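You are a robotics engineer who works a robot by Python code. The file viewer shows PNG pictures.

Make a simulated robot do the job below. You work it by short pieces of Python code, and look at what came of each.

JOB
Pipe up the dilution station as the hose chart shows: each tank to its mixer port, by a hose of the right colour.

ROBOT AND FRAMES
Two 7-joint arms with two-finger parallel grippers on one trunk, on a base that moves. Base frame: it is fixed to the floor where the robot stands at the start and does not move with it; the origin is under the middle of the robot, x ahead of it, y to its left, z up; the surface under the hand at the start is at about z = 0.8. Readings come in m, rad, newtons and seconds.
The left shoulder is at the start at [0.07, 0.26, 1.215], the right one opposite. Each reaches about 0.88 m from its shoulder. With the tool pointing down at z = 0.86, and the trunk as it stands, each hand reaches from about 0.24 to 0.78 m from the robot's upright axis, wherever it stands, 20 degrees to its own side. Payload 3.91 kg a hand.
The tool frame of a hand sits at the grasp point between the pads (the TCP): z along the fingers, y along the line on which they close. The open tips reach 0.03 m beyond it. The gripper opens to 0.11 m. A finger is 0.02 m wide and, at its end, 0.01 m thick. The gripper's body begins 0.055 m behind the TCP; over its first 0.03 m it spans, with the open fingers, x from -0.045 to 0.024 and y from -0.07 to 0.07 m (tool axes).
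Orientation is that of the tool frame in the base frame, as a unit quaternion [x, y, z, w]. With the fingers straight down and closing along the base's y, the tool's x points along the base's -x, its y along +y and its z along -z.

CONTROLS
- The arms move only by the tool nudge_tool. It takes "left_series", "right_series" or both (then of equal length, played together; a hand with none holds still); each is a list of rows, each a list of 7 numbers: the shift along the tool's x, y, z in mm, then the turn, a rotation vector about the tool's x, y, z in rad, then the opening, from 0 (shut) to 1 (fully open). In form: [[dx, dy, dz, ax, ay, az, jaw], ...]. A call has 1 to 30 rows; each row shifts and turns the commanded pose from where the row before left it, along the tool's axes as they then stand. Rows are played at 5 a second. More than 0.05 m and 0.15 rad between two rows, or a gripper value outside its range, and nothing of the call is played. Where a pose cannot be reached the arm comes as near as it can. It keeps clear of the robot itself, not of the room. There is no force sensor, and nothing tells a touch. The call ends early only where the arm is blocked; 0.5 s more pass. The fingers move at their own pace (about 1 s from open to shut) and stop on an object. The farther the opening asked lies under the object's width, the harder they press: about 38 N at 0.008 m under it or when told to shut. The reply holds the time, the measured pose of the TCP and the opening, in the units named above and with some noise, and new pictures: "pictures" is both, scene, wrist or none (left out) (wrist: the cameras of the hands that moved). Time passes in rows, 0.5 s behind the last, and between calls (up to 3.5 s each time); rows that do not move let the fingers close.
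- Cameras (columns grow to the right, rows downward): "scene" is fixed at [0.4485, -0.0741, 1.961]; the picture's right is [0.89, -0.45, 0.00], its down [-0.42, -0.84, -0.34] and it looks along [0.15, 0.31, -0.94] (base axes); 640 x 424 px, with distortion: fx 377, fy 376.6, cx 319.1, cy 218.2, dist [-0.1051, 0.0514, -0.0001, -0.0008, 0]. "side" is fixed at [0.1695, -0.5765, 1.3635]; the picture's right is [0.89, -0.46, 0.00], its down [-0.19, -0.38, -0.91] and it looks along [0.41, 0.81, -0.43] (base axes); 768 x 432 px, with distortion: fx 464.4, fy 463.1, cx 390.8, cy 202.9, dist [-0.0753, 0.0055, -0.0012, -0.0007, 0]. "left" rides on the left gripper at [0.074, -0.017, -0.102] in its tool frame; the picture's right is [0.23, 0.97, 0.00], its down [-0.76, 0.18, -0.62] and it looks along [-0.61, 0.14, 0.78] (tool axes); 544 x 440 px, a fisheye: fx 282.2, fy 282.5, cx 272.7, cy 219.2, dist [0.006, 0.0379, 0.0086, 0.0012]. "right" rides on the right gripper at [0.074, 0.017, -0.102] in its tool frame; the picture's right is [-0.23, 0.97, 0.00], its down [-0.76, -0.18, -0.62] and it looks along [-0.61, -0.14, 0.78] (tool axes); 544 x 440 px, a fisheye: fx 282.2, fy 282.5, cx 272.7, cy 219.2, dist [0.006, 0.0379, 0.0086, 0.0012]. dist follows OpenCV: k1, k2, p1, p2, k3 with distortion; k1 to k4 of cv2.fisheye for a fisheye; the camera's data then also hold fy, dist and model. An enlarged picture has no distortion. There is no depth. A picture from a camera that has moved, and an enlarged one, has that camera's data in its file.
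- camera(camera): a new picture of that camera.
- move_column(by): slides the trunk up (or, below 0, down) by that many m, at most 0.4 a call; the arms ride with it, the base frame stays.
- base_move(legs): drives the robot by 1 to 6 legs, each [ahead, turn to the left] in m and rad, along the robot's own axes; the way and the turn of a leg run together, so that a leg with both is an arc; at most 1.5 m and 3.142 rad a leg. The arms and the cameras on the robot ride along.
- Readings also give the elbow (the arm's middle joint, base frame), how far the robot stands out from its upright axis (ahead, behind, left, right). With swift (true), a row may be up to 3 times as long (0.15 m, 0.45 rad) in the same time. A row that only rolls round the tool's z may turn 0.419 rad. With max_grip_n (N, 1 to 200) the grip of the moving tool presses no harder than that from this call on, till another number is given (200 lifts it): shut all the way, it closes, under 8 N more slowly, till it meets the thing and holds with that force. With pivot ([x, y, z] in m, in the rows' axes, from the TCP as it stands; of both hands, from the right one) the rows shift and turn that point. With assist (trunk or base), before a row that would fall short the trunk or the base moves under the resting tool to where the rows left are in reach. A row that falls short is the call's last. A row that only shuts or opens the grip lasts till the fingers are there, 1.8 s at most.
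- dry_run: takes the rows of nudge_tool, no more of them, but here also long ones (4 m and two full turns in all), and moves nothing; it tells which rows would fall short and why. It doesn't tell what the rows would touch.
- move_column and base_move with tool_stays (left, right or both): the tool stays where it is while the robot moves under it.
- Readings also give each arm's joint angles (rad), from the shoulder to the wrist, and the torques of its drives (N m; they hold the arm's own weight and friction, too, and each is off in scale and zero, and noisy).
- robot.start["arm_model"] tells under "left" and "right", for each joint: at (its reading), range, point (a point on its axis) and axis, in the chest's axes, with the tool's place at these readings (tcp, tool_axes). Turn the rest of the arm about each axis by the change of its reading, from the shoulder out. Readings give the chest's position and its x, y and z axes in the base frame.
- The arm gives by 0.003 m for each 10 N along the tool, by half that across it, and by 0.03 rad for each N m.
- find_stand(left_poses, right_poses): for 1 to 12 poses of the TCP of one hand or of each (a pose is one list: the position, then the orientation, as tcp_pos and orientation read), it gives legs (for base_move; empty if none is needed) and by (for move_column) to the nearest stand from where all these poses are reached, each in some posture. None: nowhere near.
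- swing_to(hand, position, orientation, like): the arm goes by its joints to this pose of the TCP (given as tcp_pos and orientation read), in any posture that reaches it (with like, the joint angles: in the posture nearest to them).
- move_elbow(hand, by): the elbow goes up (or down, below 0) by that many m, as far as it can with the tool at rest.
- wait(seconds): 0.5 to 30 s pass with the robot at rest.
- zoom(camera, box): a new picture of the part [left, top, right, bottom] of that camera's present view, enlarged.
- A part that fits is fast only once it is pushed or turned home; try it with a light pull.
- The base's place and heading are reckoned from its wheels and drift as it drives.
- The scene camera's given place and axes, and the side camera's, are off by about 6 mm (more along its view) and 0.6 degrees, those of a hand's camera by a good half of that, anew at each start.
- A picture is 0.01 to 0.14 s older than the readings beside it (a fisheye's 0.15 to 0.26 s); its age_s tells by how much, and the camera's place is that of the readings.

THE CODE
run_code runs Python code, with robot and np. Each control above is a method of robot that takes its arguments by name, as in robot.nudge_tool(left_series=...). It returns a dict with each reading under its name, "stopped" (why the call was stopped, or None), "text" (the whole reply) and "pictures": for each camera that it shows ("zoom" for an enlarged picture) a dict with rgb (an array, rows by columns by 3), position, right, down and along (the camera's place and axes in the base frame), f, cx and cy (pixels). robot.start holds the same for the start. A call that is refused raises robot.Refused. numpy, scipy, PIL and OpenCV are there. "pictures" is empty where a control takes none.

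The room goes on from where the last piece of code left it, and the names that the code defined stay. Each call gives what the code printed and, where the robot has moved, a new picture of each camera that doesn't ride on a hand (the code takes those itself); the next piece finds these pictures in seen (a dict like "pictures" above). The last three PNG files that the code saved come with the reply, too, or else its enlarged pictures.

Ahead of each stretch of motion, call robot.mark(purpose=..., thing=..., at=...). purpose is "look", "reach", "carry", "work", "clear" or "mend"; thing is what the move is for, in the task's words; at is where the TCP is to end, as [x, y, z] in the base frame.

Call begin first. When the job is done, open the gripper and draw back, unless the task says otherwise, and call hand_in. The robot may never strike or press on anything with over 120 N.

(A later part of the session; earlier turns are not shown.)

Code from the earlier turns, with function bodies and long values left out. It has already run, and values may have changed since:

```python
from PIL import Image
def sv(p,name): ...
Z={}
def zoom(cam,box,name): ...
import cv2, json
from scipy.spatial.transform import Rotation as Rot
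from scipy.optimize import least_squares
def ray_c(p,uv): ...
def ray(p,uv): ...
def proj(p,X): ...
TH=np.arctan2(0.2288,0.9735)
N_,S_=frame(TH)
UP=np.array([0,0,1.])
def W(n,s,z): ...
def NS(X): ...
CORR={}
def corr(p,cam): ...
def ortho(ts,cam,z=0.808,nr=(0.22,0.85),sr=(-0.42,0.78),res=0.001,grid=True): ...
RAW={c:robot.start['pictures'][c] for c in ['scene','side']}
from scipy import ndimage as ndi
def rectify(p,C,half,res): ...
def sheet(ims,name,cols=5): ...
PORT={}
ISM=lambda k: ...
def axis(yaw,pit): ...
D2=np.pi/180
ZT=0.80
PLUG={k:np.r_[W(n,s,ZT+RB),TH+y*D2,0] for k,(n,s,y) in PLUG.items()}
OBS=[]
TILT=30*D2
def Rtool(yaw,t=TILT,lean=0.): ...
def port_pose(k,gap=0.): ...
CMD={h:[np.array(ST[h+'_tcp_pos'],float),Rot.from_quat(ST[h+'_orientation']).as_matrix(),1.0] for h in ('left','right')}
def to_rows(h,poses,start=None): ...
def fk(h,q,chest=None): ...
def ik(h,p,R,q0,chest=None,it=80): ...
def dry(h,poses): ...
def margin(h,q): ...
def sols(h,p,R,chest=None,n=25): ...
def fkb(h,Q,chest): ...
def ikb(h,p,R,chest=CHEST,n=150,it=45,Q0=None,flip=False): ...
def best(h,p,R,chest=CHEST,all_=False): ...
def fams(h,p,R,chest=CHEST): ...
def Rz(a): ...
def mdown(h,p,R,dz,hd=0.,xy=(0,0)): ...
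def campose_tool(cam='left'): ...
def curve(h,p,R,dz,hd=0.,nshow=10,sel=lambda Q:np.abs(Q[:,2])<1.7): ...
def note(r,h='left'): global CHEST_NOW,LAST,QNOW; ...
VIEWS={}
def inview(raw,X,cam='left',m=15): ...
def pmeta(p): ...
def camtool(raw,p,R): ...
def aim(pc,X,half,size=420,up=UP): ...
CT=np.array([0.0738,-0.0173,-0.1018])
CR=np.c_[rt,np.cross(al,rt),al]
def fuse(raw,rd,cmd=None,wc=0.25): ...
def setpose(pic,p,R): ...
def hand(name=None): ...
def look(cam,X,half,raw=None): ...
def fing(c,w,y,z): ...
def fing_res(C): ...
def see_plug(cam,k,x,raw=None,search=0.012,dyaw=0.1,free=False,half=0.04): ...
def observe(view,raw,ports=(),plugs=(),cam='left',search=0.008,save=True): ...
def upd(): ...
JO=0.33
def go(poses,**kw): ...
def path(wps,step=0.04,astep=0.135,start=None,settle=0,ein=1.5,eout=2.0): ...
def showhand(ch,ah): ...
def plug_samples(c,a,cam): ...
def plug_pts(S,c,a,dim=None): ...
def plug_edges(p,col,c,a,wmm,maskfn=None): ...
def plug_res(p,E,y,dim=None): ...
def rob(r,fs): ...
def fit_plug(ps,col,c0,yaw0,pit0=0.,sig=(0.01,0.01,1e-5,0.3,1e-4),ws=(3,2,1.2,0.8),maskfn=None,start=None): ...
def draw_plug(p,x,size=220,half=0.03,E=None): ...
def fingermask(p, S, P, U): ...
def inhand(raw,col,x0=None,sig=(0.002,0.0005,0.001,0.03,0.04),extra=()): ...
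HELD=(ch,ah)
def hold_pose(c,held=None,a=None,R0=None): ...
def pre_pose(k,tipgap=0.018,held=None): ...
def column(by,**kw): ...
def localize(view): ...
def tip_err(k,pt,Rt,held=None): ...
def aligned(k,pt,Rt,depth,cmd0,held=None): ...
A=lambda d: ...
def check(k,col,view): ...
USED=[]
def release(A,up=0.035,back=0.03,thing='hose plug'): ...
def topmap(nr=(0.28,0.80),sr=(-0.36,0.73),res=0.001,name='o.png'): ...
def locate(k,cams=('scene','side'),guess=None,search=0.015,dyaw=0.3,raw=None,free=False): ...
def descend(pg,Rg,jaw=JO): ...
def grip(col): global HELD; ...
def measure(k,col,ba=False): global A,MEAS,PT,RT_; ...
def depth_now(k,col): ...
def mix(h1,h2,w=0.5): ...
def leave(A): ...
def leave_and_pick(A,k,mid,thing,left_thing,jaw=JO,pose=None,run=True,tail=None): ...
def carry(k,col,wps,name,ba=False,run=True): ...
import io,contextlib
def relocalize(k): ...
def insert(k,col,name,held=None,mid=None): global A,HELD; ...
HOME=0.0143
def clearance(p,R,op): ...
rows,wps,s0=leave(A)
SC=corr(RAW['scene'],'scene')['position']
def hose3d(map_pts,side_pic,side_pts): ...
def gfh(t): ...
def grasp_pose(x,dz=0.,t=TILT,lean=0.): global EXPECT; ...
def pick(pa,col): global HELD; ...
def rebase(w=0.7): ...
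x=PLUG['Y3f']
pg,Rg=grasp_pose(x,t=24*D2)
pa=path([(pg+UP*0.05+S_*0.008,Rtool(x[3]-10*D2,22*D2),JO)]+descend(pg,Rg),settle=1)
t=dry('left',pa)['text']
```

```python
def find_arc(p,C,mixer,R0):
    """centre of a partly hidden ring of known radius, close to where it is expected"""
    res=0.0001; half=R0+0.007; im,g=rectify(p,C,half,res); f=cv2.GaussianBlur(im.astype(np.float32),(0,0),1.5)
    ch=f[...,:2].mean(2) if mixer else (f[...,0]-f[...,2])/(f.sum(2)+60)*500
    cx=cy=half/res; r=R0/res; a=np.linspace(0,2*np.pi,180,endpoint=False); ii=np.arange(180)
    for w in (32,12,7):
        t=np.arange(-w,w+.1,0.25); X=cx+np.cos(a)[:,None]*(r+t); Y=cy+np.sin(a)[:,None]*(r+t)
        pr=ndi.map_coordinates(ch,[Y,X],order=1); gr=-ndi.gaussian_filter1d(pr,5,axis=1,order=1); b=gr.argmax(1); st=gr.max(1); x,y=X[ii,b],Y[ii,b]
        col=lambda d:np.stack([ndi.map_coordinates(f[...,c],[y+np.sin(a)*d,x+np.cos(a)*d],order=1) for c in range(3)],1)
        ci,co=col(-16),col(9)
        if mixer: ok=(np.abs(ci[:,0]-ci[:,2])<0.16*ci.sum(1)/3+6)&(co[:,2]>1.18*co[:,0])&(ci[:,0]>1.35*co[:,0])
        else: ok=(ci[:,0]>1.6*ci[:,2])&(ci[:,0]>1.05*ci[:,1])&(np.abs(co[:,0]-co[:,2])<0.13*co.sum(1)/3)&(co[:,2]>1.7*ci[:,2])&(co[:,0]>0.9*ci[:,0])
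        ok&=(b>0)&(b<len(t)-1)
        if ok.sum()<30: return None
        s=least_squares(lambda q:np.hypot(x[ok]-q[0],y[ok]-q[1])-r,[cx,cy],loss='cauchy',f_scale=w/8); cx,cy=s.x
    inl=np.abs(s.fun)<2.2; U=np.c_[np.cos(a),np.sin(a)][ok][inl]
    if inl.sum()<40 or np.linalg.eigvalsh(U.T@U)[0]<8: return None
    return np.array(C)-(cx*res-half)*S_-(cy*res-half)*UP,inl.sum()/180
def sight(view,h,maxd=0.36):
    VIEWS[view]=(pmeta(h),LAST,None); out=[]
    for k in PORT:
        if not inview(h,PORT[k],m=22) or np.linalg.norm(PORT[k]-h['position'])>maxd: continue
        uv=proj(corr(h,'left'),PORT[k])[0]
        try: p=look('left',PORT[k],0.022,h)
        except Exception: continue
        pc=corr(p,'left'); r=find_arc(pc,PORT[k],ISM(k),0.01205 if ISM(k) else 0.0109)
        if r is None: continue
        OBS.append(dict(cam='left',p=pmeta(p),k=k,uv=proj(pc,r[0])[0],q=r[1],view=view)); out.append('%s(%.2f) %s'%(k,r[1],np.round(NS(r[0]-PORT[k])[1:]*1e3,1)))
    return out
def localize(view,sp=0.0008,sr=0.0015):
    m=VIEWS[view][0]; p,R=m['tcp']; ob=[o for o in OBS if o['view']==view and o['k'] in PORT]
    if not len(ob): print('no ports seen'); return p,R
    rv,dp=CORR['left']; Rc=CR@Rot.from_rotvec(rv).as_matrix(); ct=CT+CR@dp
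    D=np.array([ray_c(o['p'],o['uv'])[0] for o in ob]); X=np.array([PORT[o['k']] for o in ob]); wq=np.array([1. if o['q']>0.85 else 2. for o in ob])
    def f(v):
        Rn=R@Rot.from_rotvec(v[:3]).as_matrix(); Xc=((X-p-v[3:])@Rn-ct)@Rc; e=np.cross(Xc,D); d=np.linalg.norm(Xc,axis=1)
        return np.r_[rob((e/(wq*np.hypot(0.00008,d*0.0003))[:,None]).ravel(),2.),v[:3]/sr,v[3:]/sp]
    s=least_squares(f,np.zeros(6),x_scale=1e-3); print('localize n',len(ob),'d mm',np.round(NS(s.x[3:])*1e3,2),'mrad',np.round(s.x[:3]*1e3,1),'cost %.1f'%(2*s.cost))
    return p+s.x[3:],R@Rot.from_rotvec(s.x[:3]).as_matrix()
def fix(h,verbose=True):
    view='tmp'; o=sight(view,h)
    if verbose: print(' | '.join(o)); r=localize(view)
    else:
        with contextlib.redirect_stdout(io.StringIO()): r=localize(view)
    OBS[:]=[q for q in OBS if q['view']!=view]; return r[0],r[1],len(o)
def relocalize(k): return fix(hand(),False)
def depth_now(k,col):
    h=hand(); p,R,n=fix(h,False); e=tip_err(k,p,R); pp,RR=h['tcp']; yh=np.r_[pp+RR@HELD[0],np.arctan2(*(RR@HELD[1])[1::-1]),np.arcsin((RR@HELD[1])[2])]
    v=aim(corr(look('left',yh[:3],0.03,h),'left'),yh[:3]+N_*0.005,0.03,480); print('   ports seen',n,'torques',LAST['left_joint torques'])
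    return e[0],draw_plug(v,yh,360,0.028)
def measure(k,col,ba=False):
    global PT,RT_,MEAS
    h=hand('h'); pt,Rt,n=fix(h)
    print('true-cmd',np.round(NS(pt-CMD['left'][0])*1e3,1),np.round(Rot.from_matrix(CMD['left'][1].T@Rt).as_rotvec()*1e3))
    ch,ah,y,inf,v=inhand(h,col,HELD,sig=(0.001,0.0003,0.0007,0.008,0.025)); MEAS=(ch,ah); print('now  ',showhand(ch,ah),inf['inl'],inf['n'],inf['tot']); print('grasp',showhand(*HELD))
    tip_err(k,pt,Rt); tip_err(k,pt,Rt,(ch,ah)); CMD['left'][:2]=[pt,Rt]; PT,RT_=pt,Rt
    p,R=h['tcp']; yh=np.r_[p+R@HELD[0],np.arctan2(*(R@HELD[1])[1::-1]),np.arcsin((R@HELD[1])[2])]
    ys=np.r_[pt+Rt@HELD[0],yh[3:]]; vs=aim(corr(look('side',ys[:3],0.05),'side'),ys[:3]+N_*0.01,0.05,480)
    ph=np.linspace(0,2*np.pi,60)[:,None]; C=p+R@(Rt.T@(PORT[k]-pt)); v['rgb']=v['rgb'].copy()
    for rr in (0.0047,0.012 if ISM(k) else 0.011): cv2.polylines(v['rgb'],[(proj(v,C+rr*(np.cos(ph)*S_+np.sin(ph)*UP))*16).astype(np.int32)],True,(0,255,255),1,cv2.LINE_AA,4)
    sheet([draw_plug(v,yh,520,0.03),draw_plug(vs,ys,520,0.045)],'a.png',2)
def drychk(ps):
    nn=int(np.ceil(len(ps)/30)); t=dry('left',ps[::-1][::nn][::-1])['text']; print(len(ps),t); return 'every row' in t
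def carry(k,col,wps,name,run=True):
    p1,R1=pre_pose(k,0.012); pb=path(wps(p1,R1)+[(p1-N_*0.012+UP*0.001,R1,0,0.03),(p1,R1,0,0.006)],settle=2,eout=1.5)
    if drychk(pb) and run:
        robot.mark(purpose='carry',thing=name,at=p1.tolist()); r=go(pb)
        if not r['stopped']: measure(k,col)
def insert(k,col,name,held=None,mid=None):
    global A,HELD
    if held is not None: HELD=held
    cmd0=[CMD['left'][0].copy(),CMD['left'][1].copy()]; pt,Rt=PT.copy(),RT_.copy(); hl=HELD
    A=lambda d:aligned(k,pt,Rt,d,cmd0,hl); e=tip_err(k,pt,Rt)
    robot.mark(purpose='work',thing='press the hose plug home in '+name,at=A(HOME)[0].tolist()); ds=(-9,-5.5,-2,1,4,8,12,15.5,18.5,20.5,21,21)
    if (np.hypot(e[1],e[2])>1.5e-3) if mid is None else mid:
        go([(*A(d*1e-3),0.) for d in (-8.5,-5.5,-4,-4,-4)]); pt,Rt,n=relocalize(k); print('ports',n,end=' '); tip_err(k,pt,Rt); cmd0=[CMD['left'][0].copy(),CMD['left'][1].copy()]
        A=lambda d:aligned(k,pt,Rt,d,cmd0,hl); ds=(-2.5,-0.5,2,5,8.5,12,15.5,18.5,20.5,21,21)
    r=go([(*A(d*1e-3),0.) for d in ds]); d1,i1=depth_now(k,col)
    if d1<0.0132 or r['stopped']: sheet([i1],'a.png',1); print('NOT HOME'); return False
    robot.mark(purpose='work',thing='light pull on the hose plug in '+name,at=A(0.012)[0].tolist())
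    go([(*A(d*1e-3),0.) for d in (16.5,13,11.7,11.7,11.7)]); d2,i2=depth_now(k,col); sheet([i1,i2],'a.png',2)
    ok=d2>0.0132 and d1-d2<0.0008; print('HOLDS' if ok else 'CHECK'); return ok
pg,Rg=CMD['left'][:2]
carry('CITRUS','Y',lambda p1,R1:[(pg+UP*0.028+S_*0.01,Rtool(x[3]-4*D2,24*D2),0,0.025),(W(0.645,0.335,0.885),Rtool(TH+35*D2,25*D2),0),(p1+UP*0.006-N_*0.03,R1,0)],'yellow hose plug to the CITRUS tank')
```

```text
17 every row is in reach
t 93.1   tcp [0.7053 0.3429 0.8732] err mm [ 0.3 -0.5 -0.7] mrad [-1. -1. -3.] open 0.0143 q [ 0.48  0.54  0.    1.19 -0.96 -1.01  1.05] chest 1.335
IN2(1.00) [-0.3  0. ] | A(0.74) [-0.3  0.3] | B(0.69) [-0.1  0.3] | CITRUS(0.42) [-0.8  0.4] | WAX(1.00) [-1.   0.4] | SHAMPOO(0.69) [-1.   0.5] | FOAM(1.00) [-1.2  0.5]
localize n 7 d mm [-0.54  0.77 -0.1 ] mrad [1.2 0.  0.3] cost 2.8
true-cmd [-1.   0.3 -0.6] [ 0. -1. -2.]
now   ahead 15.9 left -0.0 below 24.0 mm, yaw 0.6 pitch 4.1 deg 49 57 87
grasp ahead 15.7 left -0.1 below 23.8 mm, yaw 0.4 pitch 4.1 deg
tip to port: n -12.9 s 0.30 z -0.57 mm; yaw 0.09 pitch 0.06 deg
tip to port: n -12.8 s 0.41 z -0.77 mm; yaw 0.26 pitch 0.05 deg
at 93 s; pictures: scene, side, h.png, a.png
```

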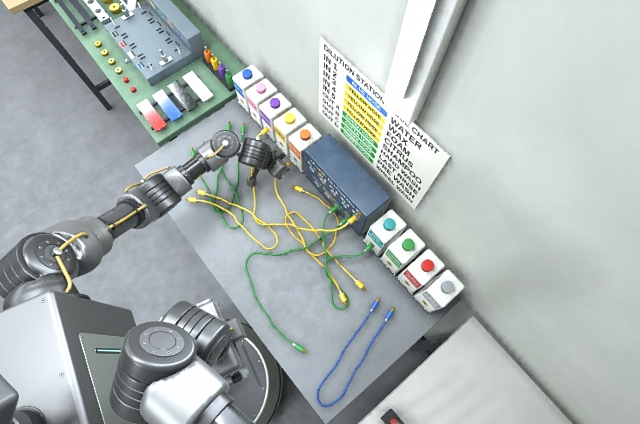

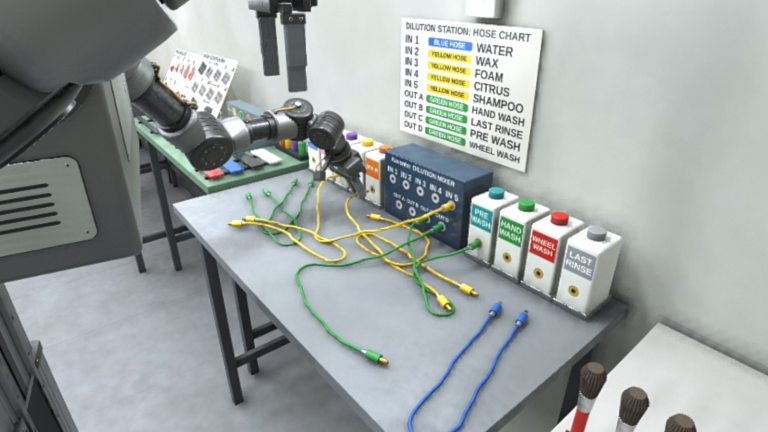

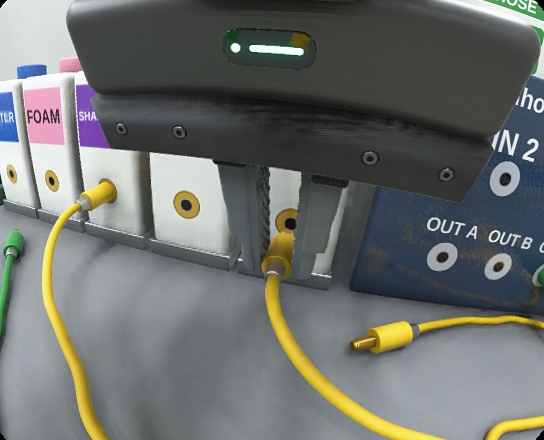

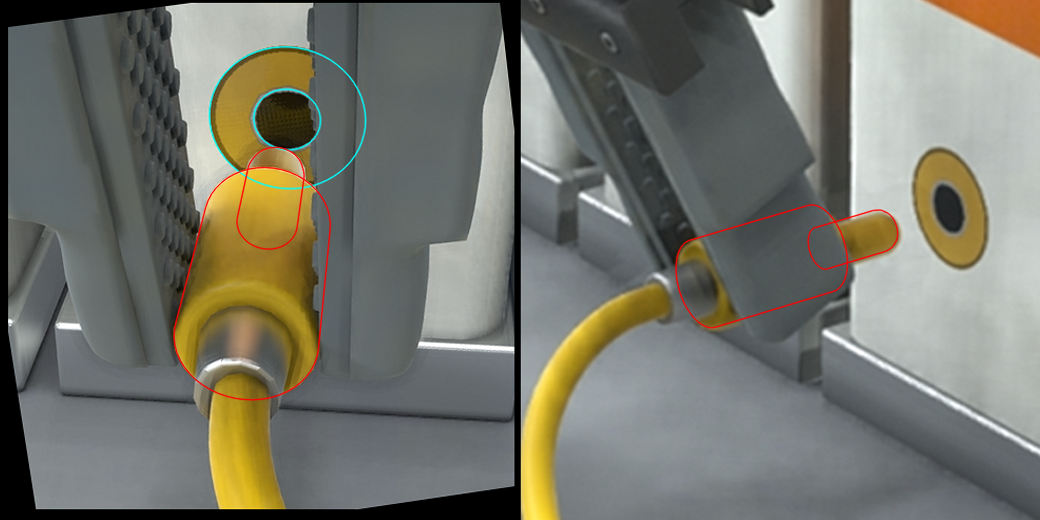

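```python
ok=insert('CITRUS','Y','the CITRUS tank',mix(HELD,MEAS))
topmap()
```

```text
tip to port: n -12.9 s 0.35 z -0.67 mm; yaw 0.18 pitch 0.05 deg
t 95.6   tcp [0.7318 0.3419 0.875 ] err mm [-6.1 -1.5  1. ] mrad [-3.  8.  1.] open 0.0143 q [ 0.58  0.54 -0.06  1.02 -0.88 -0.97  0.96] chest 1.335
tip to port: n 14.6 s -0.07 z 0.28 mm; yaw 0.03 pitch -0.48 deg
   ports seen 5 torques [20.61, 8.64, 4.66, 8.35, 2.36, 1.46, 0.25]
t 96.8   tcp [0.7314 0.3418 0.8746] err mm [ 2.8 -1.6  0.6] mrad [-5. -5. -7.] open 0.0143 q [ 0.56  0.54 -0.05  1.07 -0.87 -0.98  0.97] chest 1.336
tip to port: n 14.6 s -0.06 z 0.38 mm; yaw 0.35 pitch 0.31 deg
   ports seen 5 torques [14.14, 7.4, 2.0, 5.61, -0.29, -0.17, 0.09]
HOLDS
at 97 s; pictures: scene, side, a.png, o.png
```

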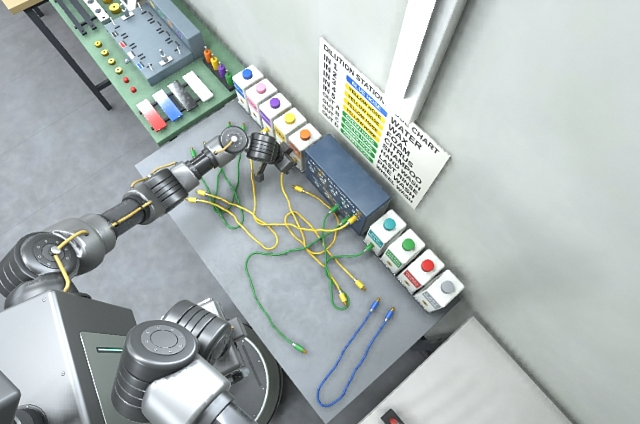

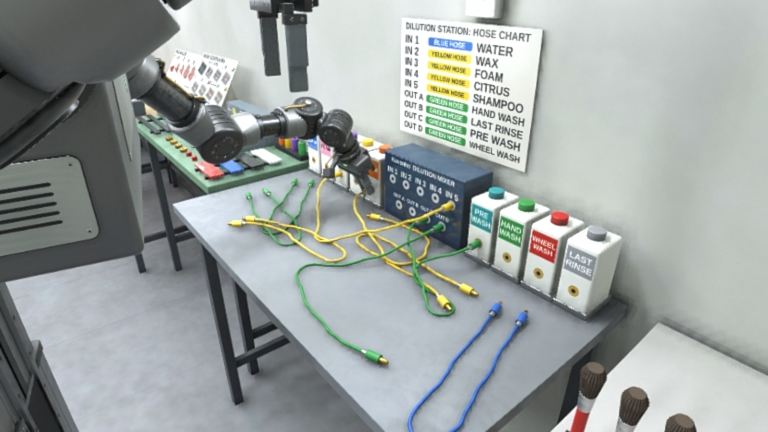

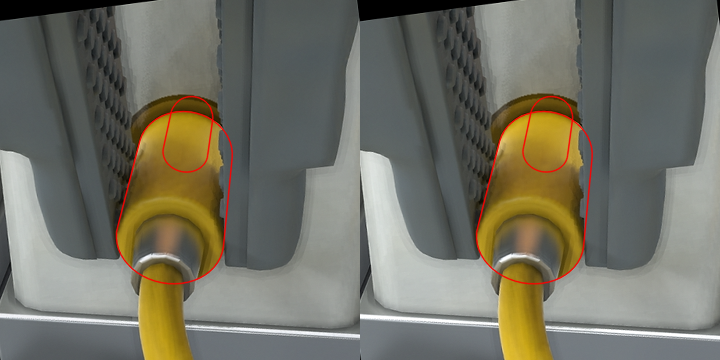

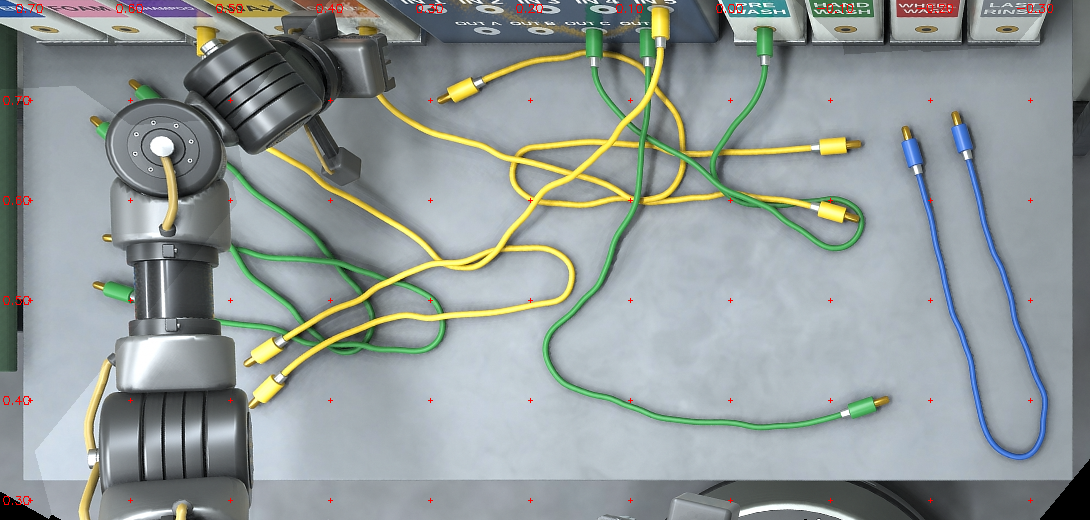

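```python
USED.append('CITRUS')
locate('Y3r',guess=(0.71,0.267,115))
h=hand(); hc=corr(h,'left'); p,R=h['tcp']
for nm,uv in (('rail low L',(110,148)),('rail low R',(467,201)),('rail up L',(93,95)),('rail up R',(493,141))):
    d=R.T@ray(hc,(543-uv[0],439-uv[1]))[0]; o=R.T@(hc['position']-p); print(nm,'z=-.055:',o+d*(-0.055-o[2])/d[2],' x=.024:',o+d*(0.024-o[0])/d[0],' x=.02:',o+d*(0.02-o[0])/d[0])
sp=look('side',W(0.69,0.26,0.83),0.13); sv(sp,'b.png')
Image.fromarray(ortho([look('scene',W(0.69,0.25,0.81),0.17)],'scene',nr=(0.58,0.78),sr=(0.08,0.40),res=0.0003)).save('c.png')
```

```text
Y3r scene [0.7108 0.267  0.8076] heading 115.2 q 0.84
Y3r side [0.7103 0.2664 0.8076] heading 114.7 q 0.94
Y3r joint [0.7109 0.2672 0.8071] heading 115.0 pitch -0.2 186 208
rail low L z=-.055: [ 0.0227  0.0547 -0.055 ]  x=.024: [ 0.024   0.0531 -0.0562]  x=.02: [ 0.02    0.0579 -0.0527]
rail low R z=-.055: [ 0.0213 -0.0578 -0.055 ]  x=.024: [ 0.024  -0.0558 -0.0573]  x=.02: [ 0.02   -0.0588 -0.0539]
rail up L z=-.055: [-0.016   0.0974 -0.055 ]  x=.024: [ 0.024   0.0508 -0.0758]  x=.02: [ 0.02    0.0555 -0.0738]
rail up R z=-.055: [-0.019  -0.0828 -0.055 ]  x=.024: [ 0.024  -0.0526 -0.0767]  x=.02: [ 0.02   -0.0555 -0.0747]
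at 97 s; pictures: a.png, b.png, c.png
```

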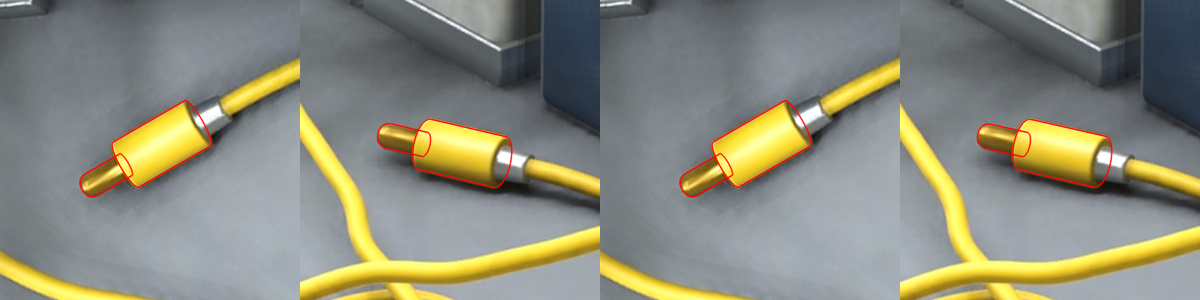

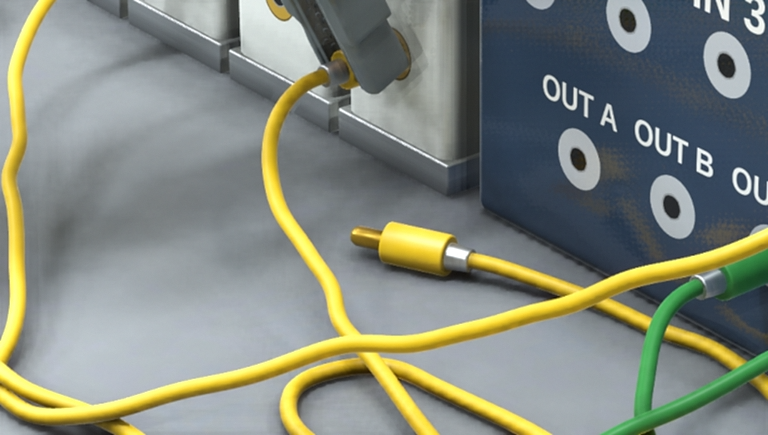

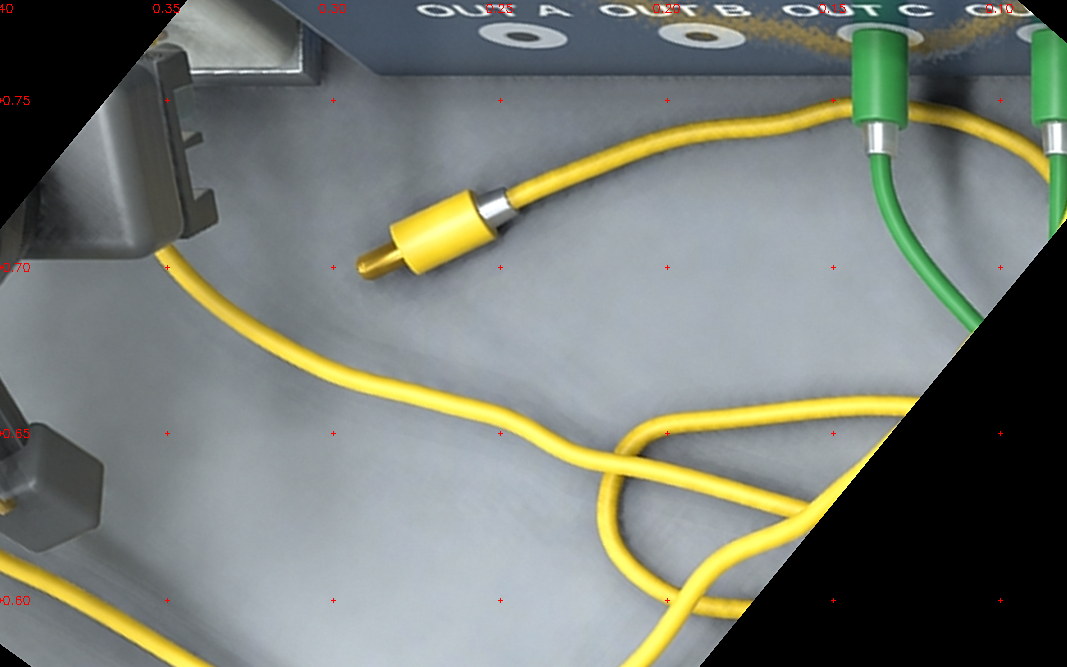

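```python
def clearance(p,R,op):
    pts=[[sx,sy*0.059,z] for sx in(-0.024,0.024) for sy in(-1,1) for z in(-0.055,-0.1)]+[[-0.046,sy*0.025,z] for sy in(-1,1) for z in(-0.06,-0.11)]
    pts+=[[sx*0.01,sy*(op/2+0.01),0.03] for sx in(-1,1) for sy in(-1,1)]+[[sx*0.012,sy*(op/2+0.016),z] for sx in(-1,1) for sy in(-1,1) for z in (0.008,-0.06)]+[[xx,sy*0.02-0.014,-0.11] for sy in(-1,1) for xx in (0.07,0.11)]
    P=NS(p+np.array(pts)@R.T); m=P[:,2]<0.985
    return (round((NS(PORT['A'])[0]-P[m,0].max())*1e3,1) if m.any() else 99.),round((P[:,2].min()-ZT)*1e3,1)
def gp(n,s,z,hd,t=25,lean=0): return grasp_pose(np.r_[W(n,s,z),TH+hd*D2,0],t=t*D2,lean=lean*D2)
print(NS(gp(0.7,0.265,0.81,90,25,-12)[1][:,2]))   # tool z for this sign of lean
sl=-12 if NS(gp(0.7,0.265,0.81,90,25,-12)[1][:,2])[0]>0 else 12
rows,wps,s0=leave(A); s_=0.2645
pa=path(wps+[(*gp(0.675,0.30,0.895,45,22,sl*0.4),0.38),(*gp(0.700,s_,0.85,88,24,sl),0.42),(*gp(0.704,s_,0.828,90,25,sl),0.42,0.02)],start=s0,settle=2)
pb=path([(*gp(0.704,s_,0.8152,90,25,sl),0.42,0.008),(*gp(0.698,s_,0.8125,90,25,sl*0.45),0.545,0.005),(*gp(0.693,s_,0.8078,90,25,0),0.62,0.005)],start=pa[-1],astep=0.05,settle=2)
print([clearance(q[0],q[1],q[2]*0.11) for q in pa[3:]+pb])
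if drychk(rows+pa+pb):
    robot.mark(purpose='clear',thing='yellow hose plug in the CITRUS tank',at=pa[3][0].tolist()); go(rows+pa[:4])
    robot.mark(purpose='reach',thing='other plug of the CITRUS hose',at=pb[-1][0].tolist()); go(pa[4:]); h=hand('h'); print(NS(h['tcp'][0]-CMD['left'][0])*1e3)
    locate('Y3r',('left',),raw=h,search=0.008,dyaw=0.1)
```

```text
[ 0.1884  0.4226 -0.8865]
[(np.float64(45.6), np.float64(84.2)), (np.float64(50.0), np.float64(85.4)), (np.float64(53.2), np.float64(86.2)), (np.float64(55.2), np.float64(86.5)), (np.float64(56.1), np.float64(86.6)), (np.float64(55.6), np.float64(86.4)), (np.float64(50.3), np.float64(84.7)), (np.float64(44.1), np.float64(79.6)), (np.float64(36.9), np.float64(71.8)), (np.float64(29.7), np.float64(61.8)), (np.float64(23.5), np.float64(50.2)), (np.float64(16.9), np.float64(37.7)), (np.float64(12.5), np.float64(23.7)), (np.float64(10.4), np.float64(15.2)), (np.float64(10.4), np.float64(15.2)), (np.float64(10.4), np.float64(15.2)), (np.float64(10.4), np.float64(9.8)), (np.float64(10.4), np.float64(2.6)), (np.float64(8.9), np.float64(2.1)), (np.float64(8.2), np.float64(2.6)), (np.float64(7.4), np.float64(2.6)), (np.float64(6.8), np.float64(2.1)), (np.float64(6.6), np.float64(1.7)), (np.float64(6.6), np.float64(1.7)), (np.float64(6.6), np.float64(1.7))]
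30 every row is in reach
t 98.6   tcp [0.6881 0.3394 0.9172] err mm [ 0.2 -1.8  1.1] mrad [-1. -1. -0.] open 0.0362 q [ 0.48  0.49  0.17  1.33 -1.25 -1.21  1.32] chest 1.336
t 101.9   tcp [0.6988 0.2509 0.8535] err mm [ 0.1 -1.   0.6] mrad [-3.  3.  1.] open 0.0454 q [ 0.65  0.32 -0.4   1.03 -0.39 -1.55  2.38] chest 1.336
[ 0.0511 -1.583   0.809 ]
Y3r left [0.7106 0.2674 0.8071] heading 114.9 q 0.97
Y3r joint [0.7106 0.2671 0.8073] heading 115.0 pitch 0.0 94 97
at 102 s; pictures: scene, side, h.png, a.png
```

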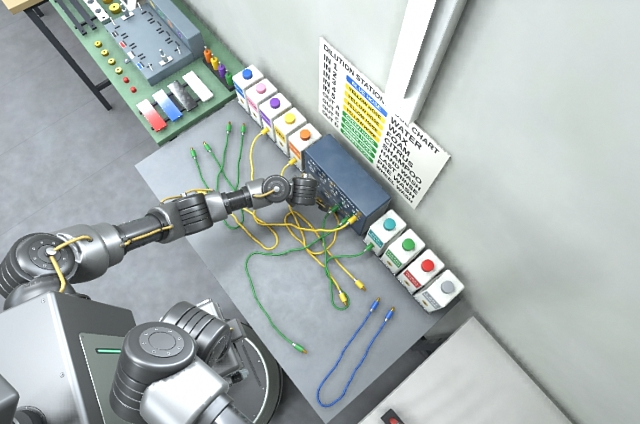

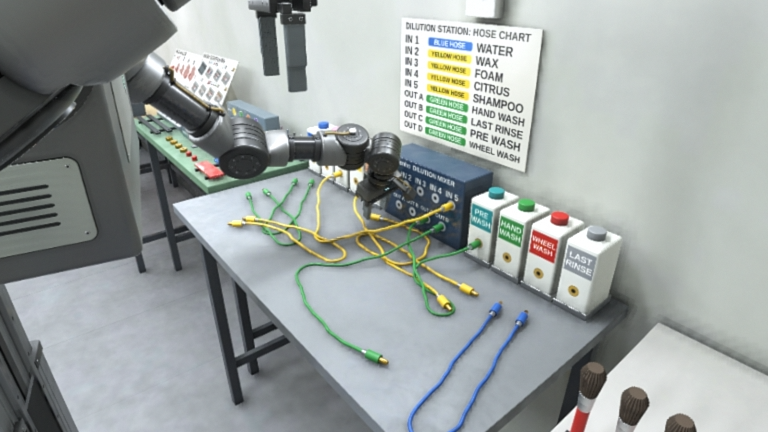

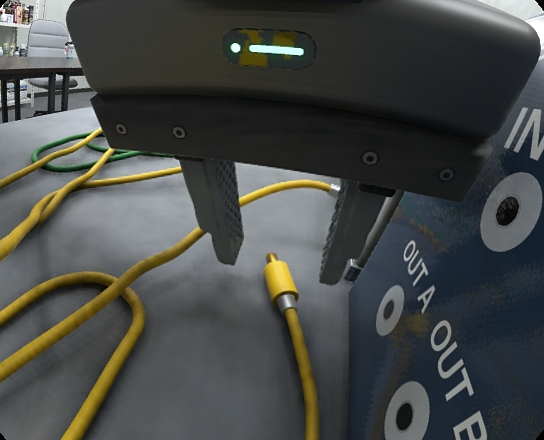

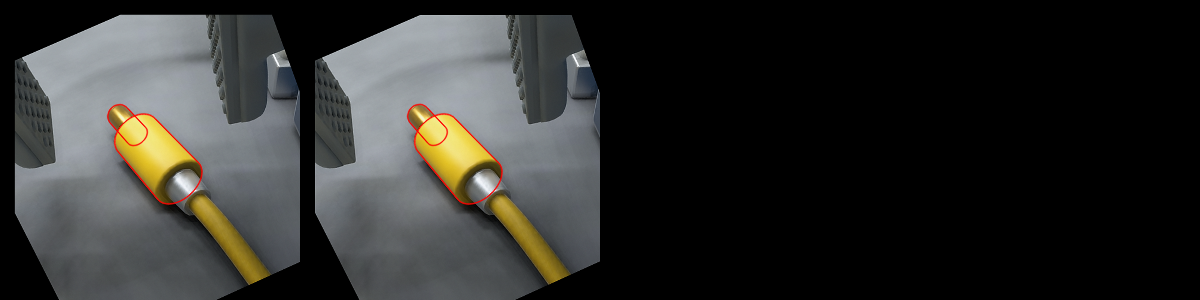

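```python
CMD['left'][0]=CMD['left'][0]+W(0,-0.0013,0.0005)
pb=path([(*gp(0.704,s_,0.8152,90,25,sl),0.42,0.008),(*gp(0.698,s_,0.8125,90,25,sl*0.45),0.545,0.005),(*gp(0.693,s_,0.8078,90,25,0),0.62,0.005)],astep=0.05,settle=1)
p,R=pb[-1][:2]; go(pb+[(p,R,0.27),(p,R,0.27)]); h=hand('h')
locate('Y3r',('left',),guess=(0.699,0.265,115),raw=h,search=0.012,dyaw=0.3)
```

```text
t 104.6   tcp [0.6924 0.2514 0.8347] err mm [-0.6 -0.5  1.5] mrad [ 2. -1.  4.] open 0.0292 q [ 0.77  0.26 -0.35  0.72 -0.47 -1.55  2.32] chest 1.336
Y3r left [0.6943 0.2684 0.8076] heading 118.1 q 0.95
Y3r joint [0.6943 0.2681 0.8078] heading 118.0 pitch -0.2 87 93
at 105 s; pictures: scene, side, h.png, a.png
```

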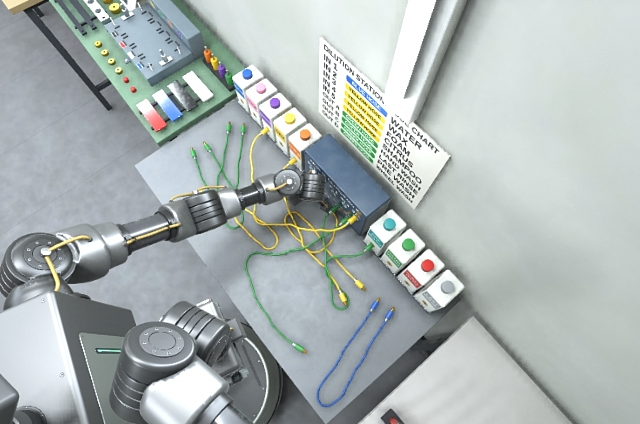

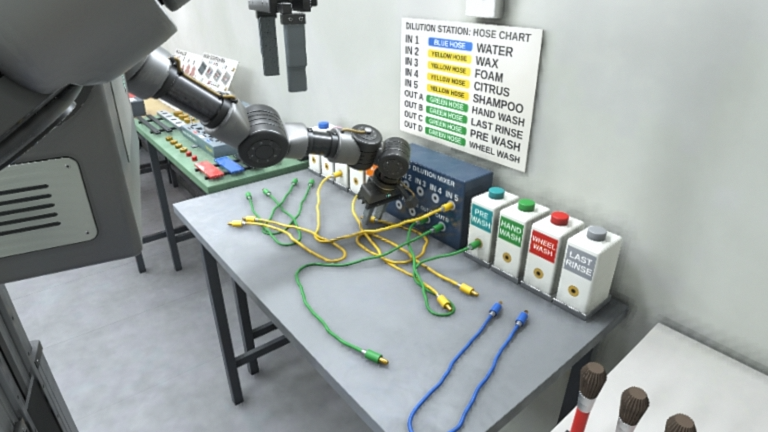

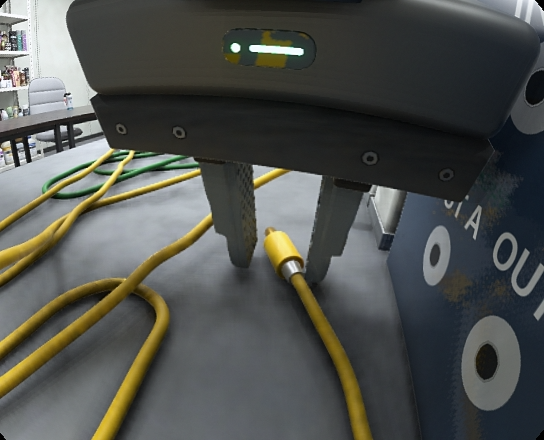

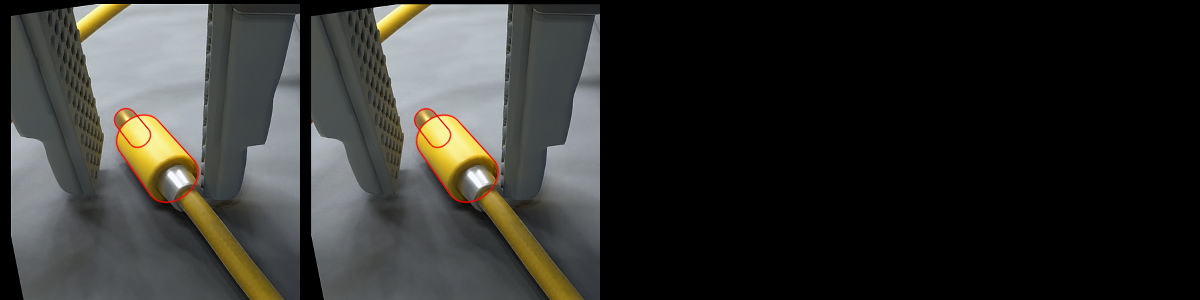

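```python
p,R=gp(0.691,0.2685,0.8068,94,25,0); print(clearance(p,R,0.03))
pa=path([(p,R,0.27,0.003)],settle=1); pick(pa,'Y')
h=hand('h'); locate('Y3r',('left',),guess=(0.691,0.268,98),raw=h,search=0.004,dyaw=0.2)
```

```text
(np.float64(3.4), np.float64(0.7))
t 106.3   tcp [0.6911 0.2571 0.8327] err mm [-0.8  1.2  0.5] mrad [-1.  3.  3.] open 0.0145 q [ 0.78  0.25 -0.34  0.69 -0.43 -1.56  2.34] chest 1.336
ahead 18.9 left -0.2 below 22.8 mm, yaw -0.7 pitch 4.7 deg 52 54 86 | expected ahead 14.7 left 0.0 below 24.2 mm, yaw 0.0 pitch 5.0 deg
Y3r left [0.6903 0.2743 0.8076] heading 93.0 q 0.70
Y3r joint [0.6903 0.2744 0.8075] heading 93.0 pitch -0.1 62 88
at 106 s; pictures: scene, side, h.png, a.png
```

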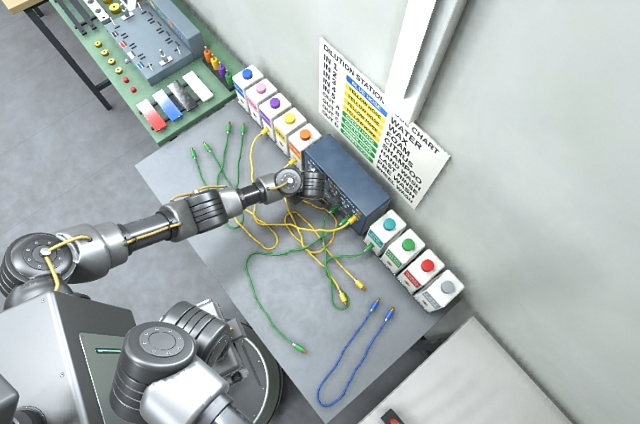

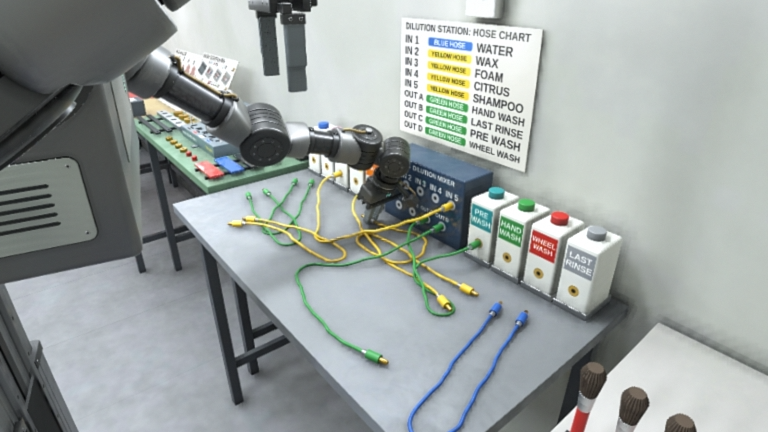

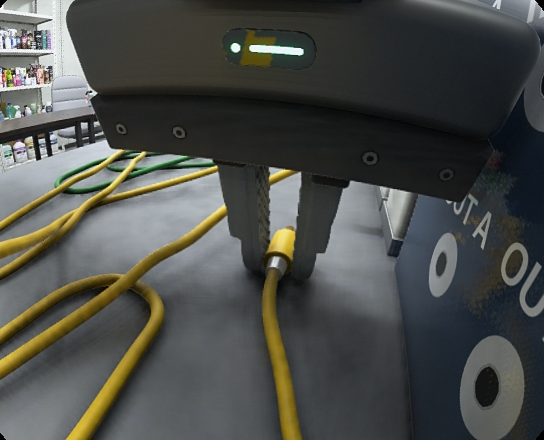

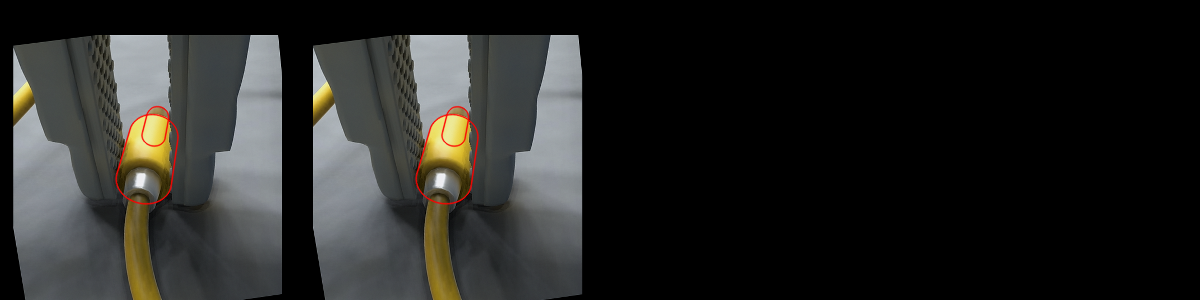

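```python
pg,Rg=CMD['left'][:2]
pb=path([(pg+W(-0.012,0.012,0.03),Rtool(TH+86*D2,25*D2),0,0.02),(W(0.64,0.34,0.95),Rtool(TH+55*D2,32*D2),0),(W(0.62,0.36,1.09),Rtool(TH+10*D2,52*D2),0)])
print([clearance(q[0],q[1],0.015)[0] for q in pb[:8]])
if drychk(pb):
    robot.mark(purpose='carry',thing='yellow CITRUS hose, out from under the green hoses and to IN 4',at=pre_pose('IN4')[0].tolist()); go(pb); topmap()
```

```text
[np.float64(9.3), np.float64(18.6), np.float64(29.9), np.float64(44.7), np.float64(60.3), np.float64(89.9), np.float64(92.9), np.float64(96.1)]
13 every row is in reach
t 109.7   tcp [0.6205 0.3617 1.0906] err mm [0.5 1.7 0.6] mrad [-2.  4. -1.] open 0.0144 q [ 0.7  -0.22  1.2   2.14 -1.06 -1.61  0.11] chest 1.336
at 110 s; pictures: scene, side, o.png
```

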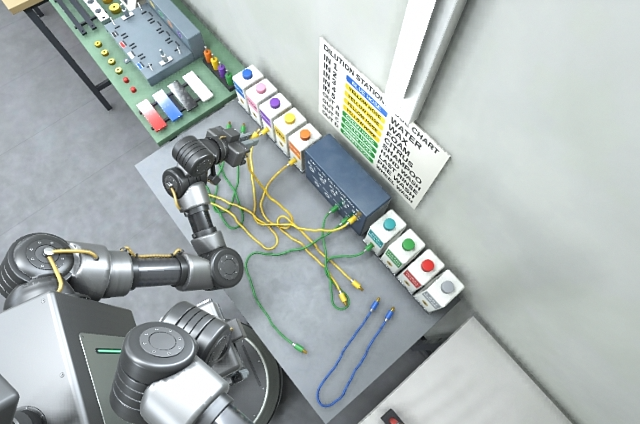

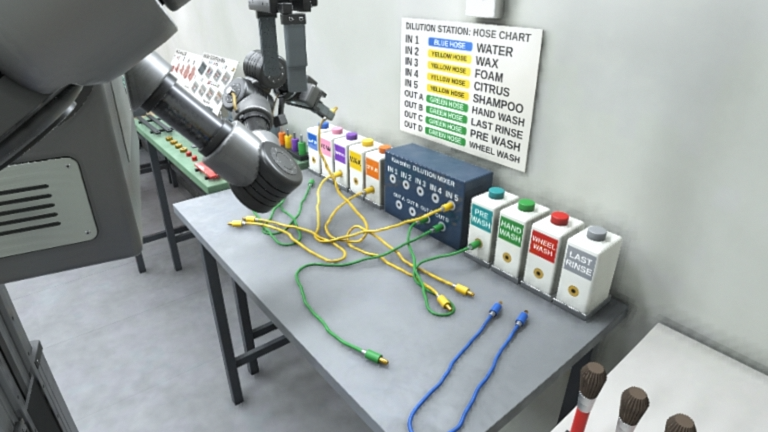

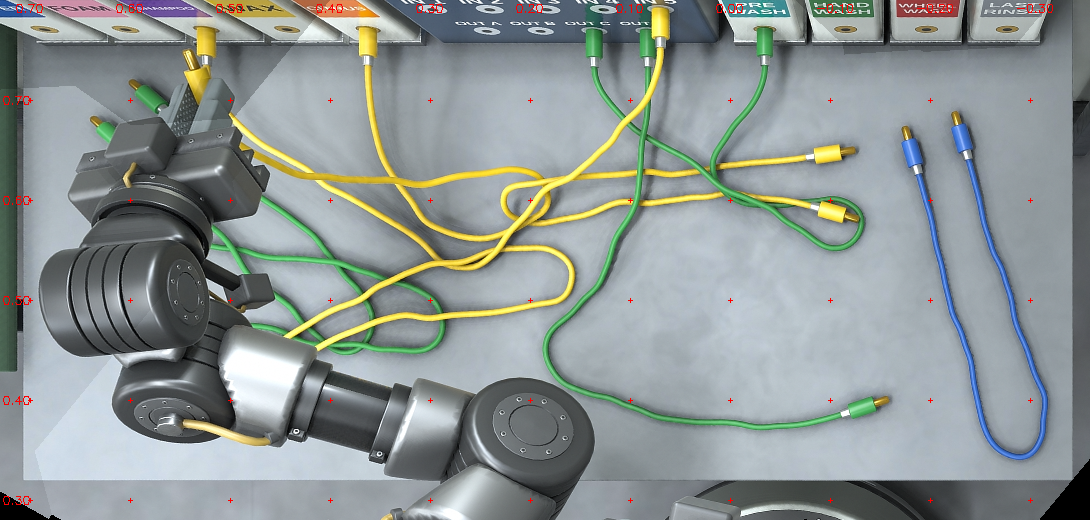

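```python
carry('IN4','Y',lambda p1,R1:[(W(0.55,0.25,1.03),Rtool(TH-2*D2,50*D2),0),(W(0.58,0.135,0.97),Rtool(TH-6*D2,40*D2),0),(p1+UP*0.008-N_*0.045+S_*0.003,Rtool(TH,28*D2),0)],'yellow CITRUS hose plug to IN 4')
```

```text
16 every row is in reach
t 114.3   tcp [0.7025 0.0995 0.9333] err mm [ 0.6 -0.8 -0.1] mrad [-2. -0. -5.] open 0.0144 q [ 0.54  0.09 -0.18  1.42 -0.14 -1.52  0.52] chest 1.336
IN1(1.00) [-0.8  0.1] | IN2(1.00) [-0.8  0.1] | IN3(0.56) [-0.8  0.2] | IN4(0.38) [-0.7  0.2] | IN5(0.52) [-0.6  0.1] | A(1.00) [-0.8  0.2] | B(0.87) [-0.8  0.2] | C(0.46) [-0.6  0.3] | D(0.68) [-0.6  0.4] | CITRUS(0.66) [-0.7 -0. ] | PRE(0.64) [-0.4  0.4] | HAND(0.89) [0.  0.6]
localize n 12 d mm [-0.31  0.68 -0.02] mrad [0.2 0.3 0.9] cost 2.5
true-cmd [-0.1  0.3 -0.1] [-2.  1. -3.]
now   ahead 19.1 left -0.2 below 22.7 mm, yaw 0.0 pitch 4.1 deg 50 57 86
grasp ahead 18.9 left -0.2 below 22.8 mm, yaw -0.7 pitch 4.7 deg
tip to port: n -12.2 s 0.46 z -0.14 mm; yaw 0.20 pitch -0.04 deg
tip to port: n -12.0 s 0.88 z -0.35 mm; yaw 0.87 pitch -0.57 deg
at 114 s; pictures: scene, side, h.png, a.png
```

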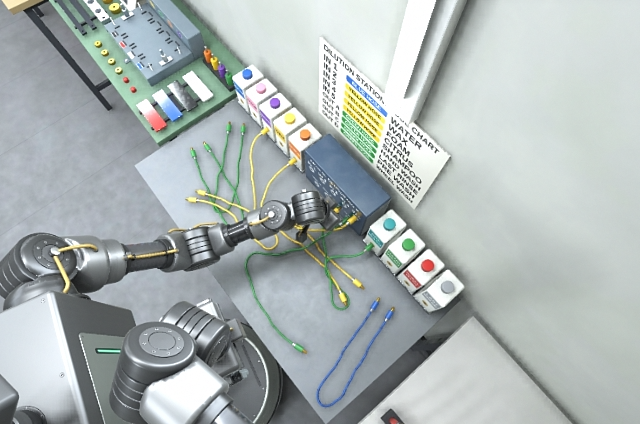

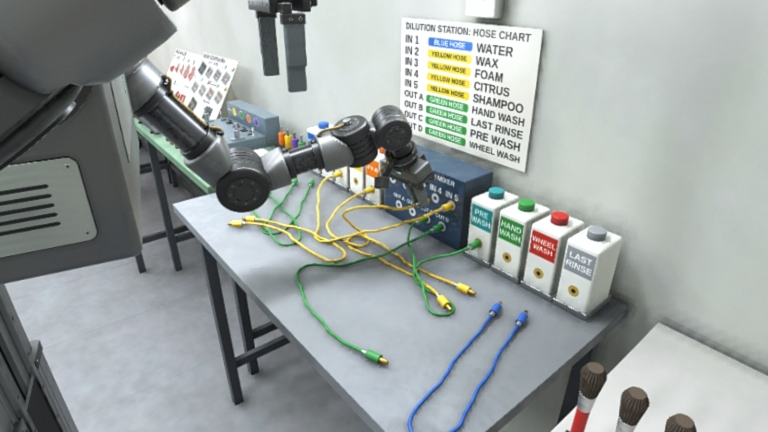

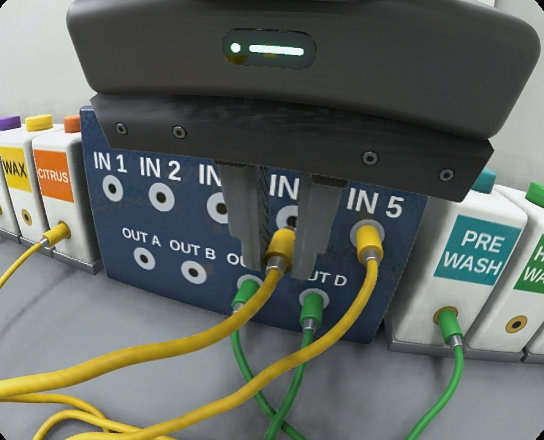

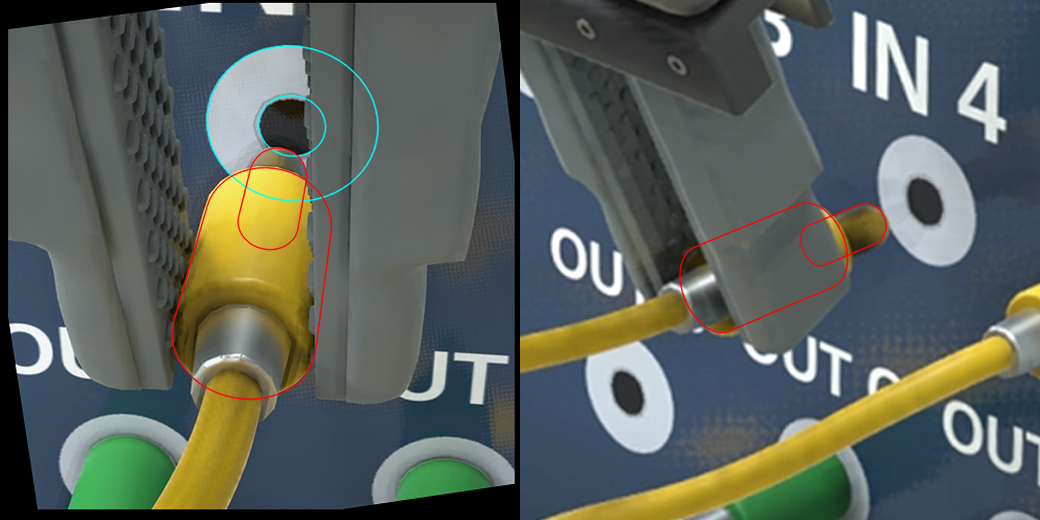

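```python
zoom('side',[290,165,470,280],'b'); topmap()
r=robot.camera(camera='right')['pictures']['right']; uv=proj(corr(r,'right'),W(0.62,0.22,0.85))[0]; print(uv)
try: zoom('right',[int(uv[0]-60),int(uv[1]-60),int(min(544,uv[0]+60)),int(uv[1]+60)],'c')
except Exception as e: print(e)
```

```text
[439.4561 152.1241]
at 114 s; pictures: b.png, o.png, c.png
```

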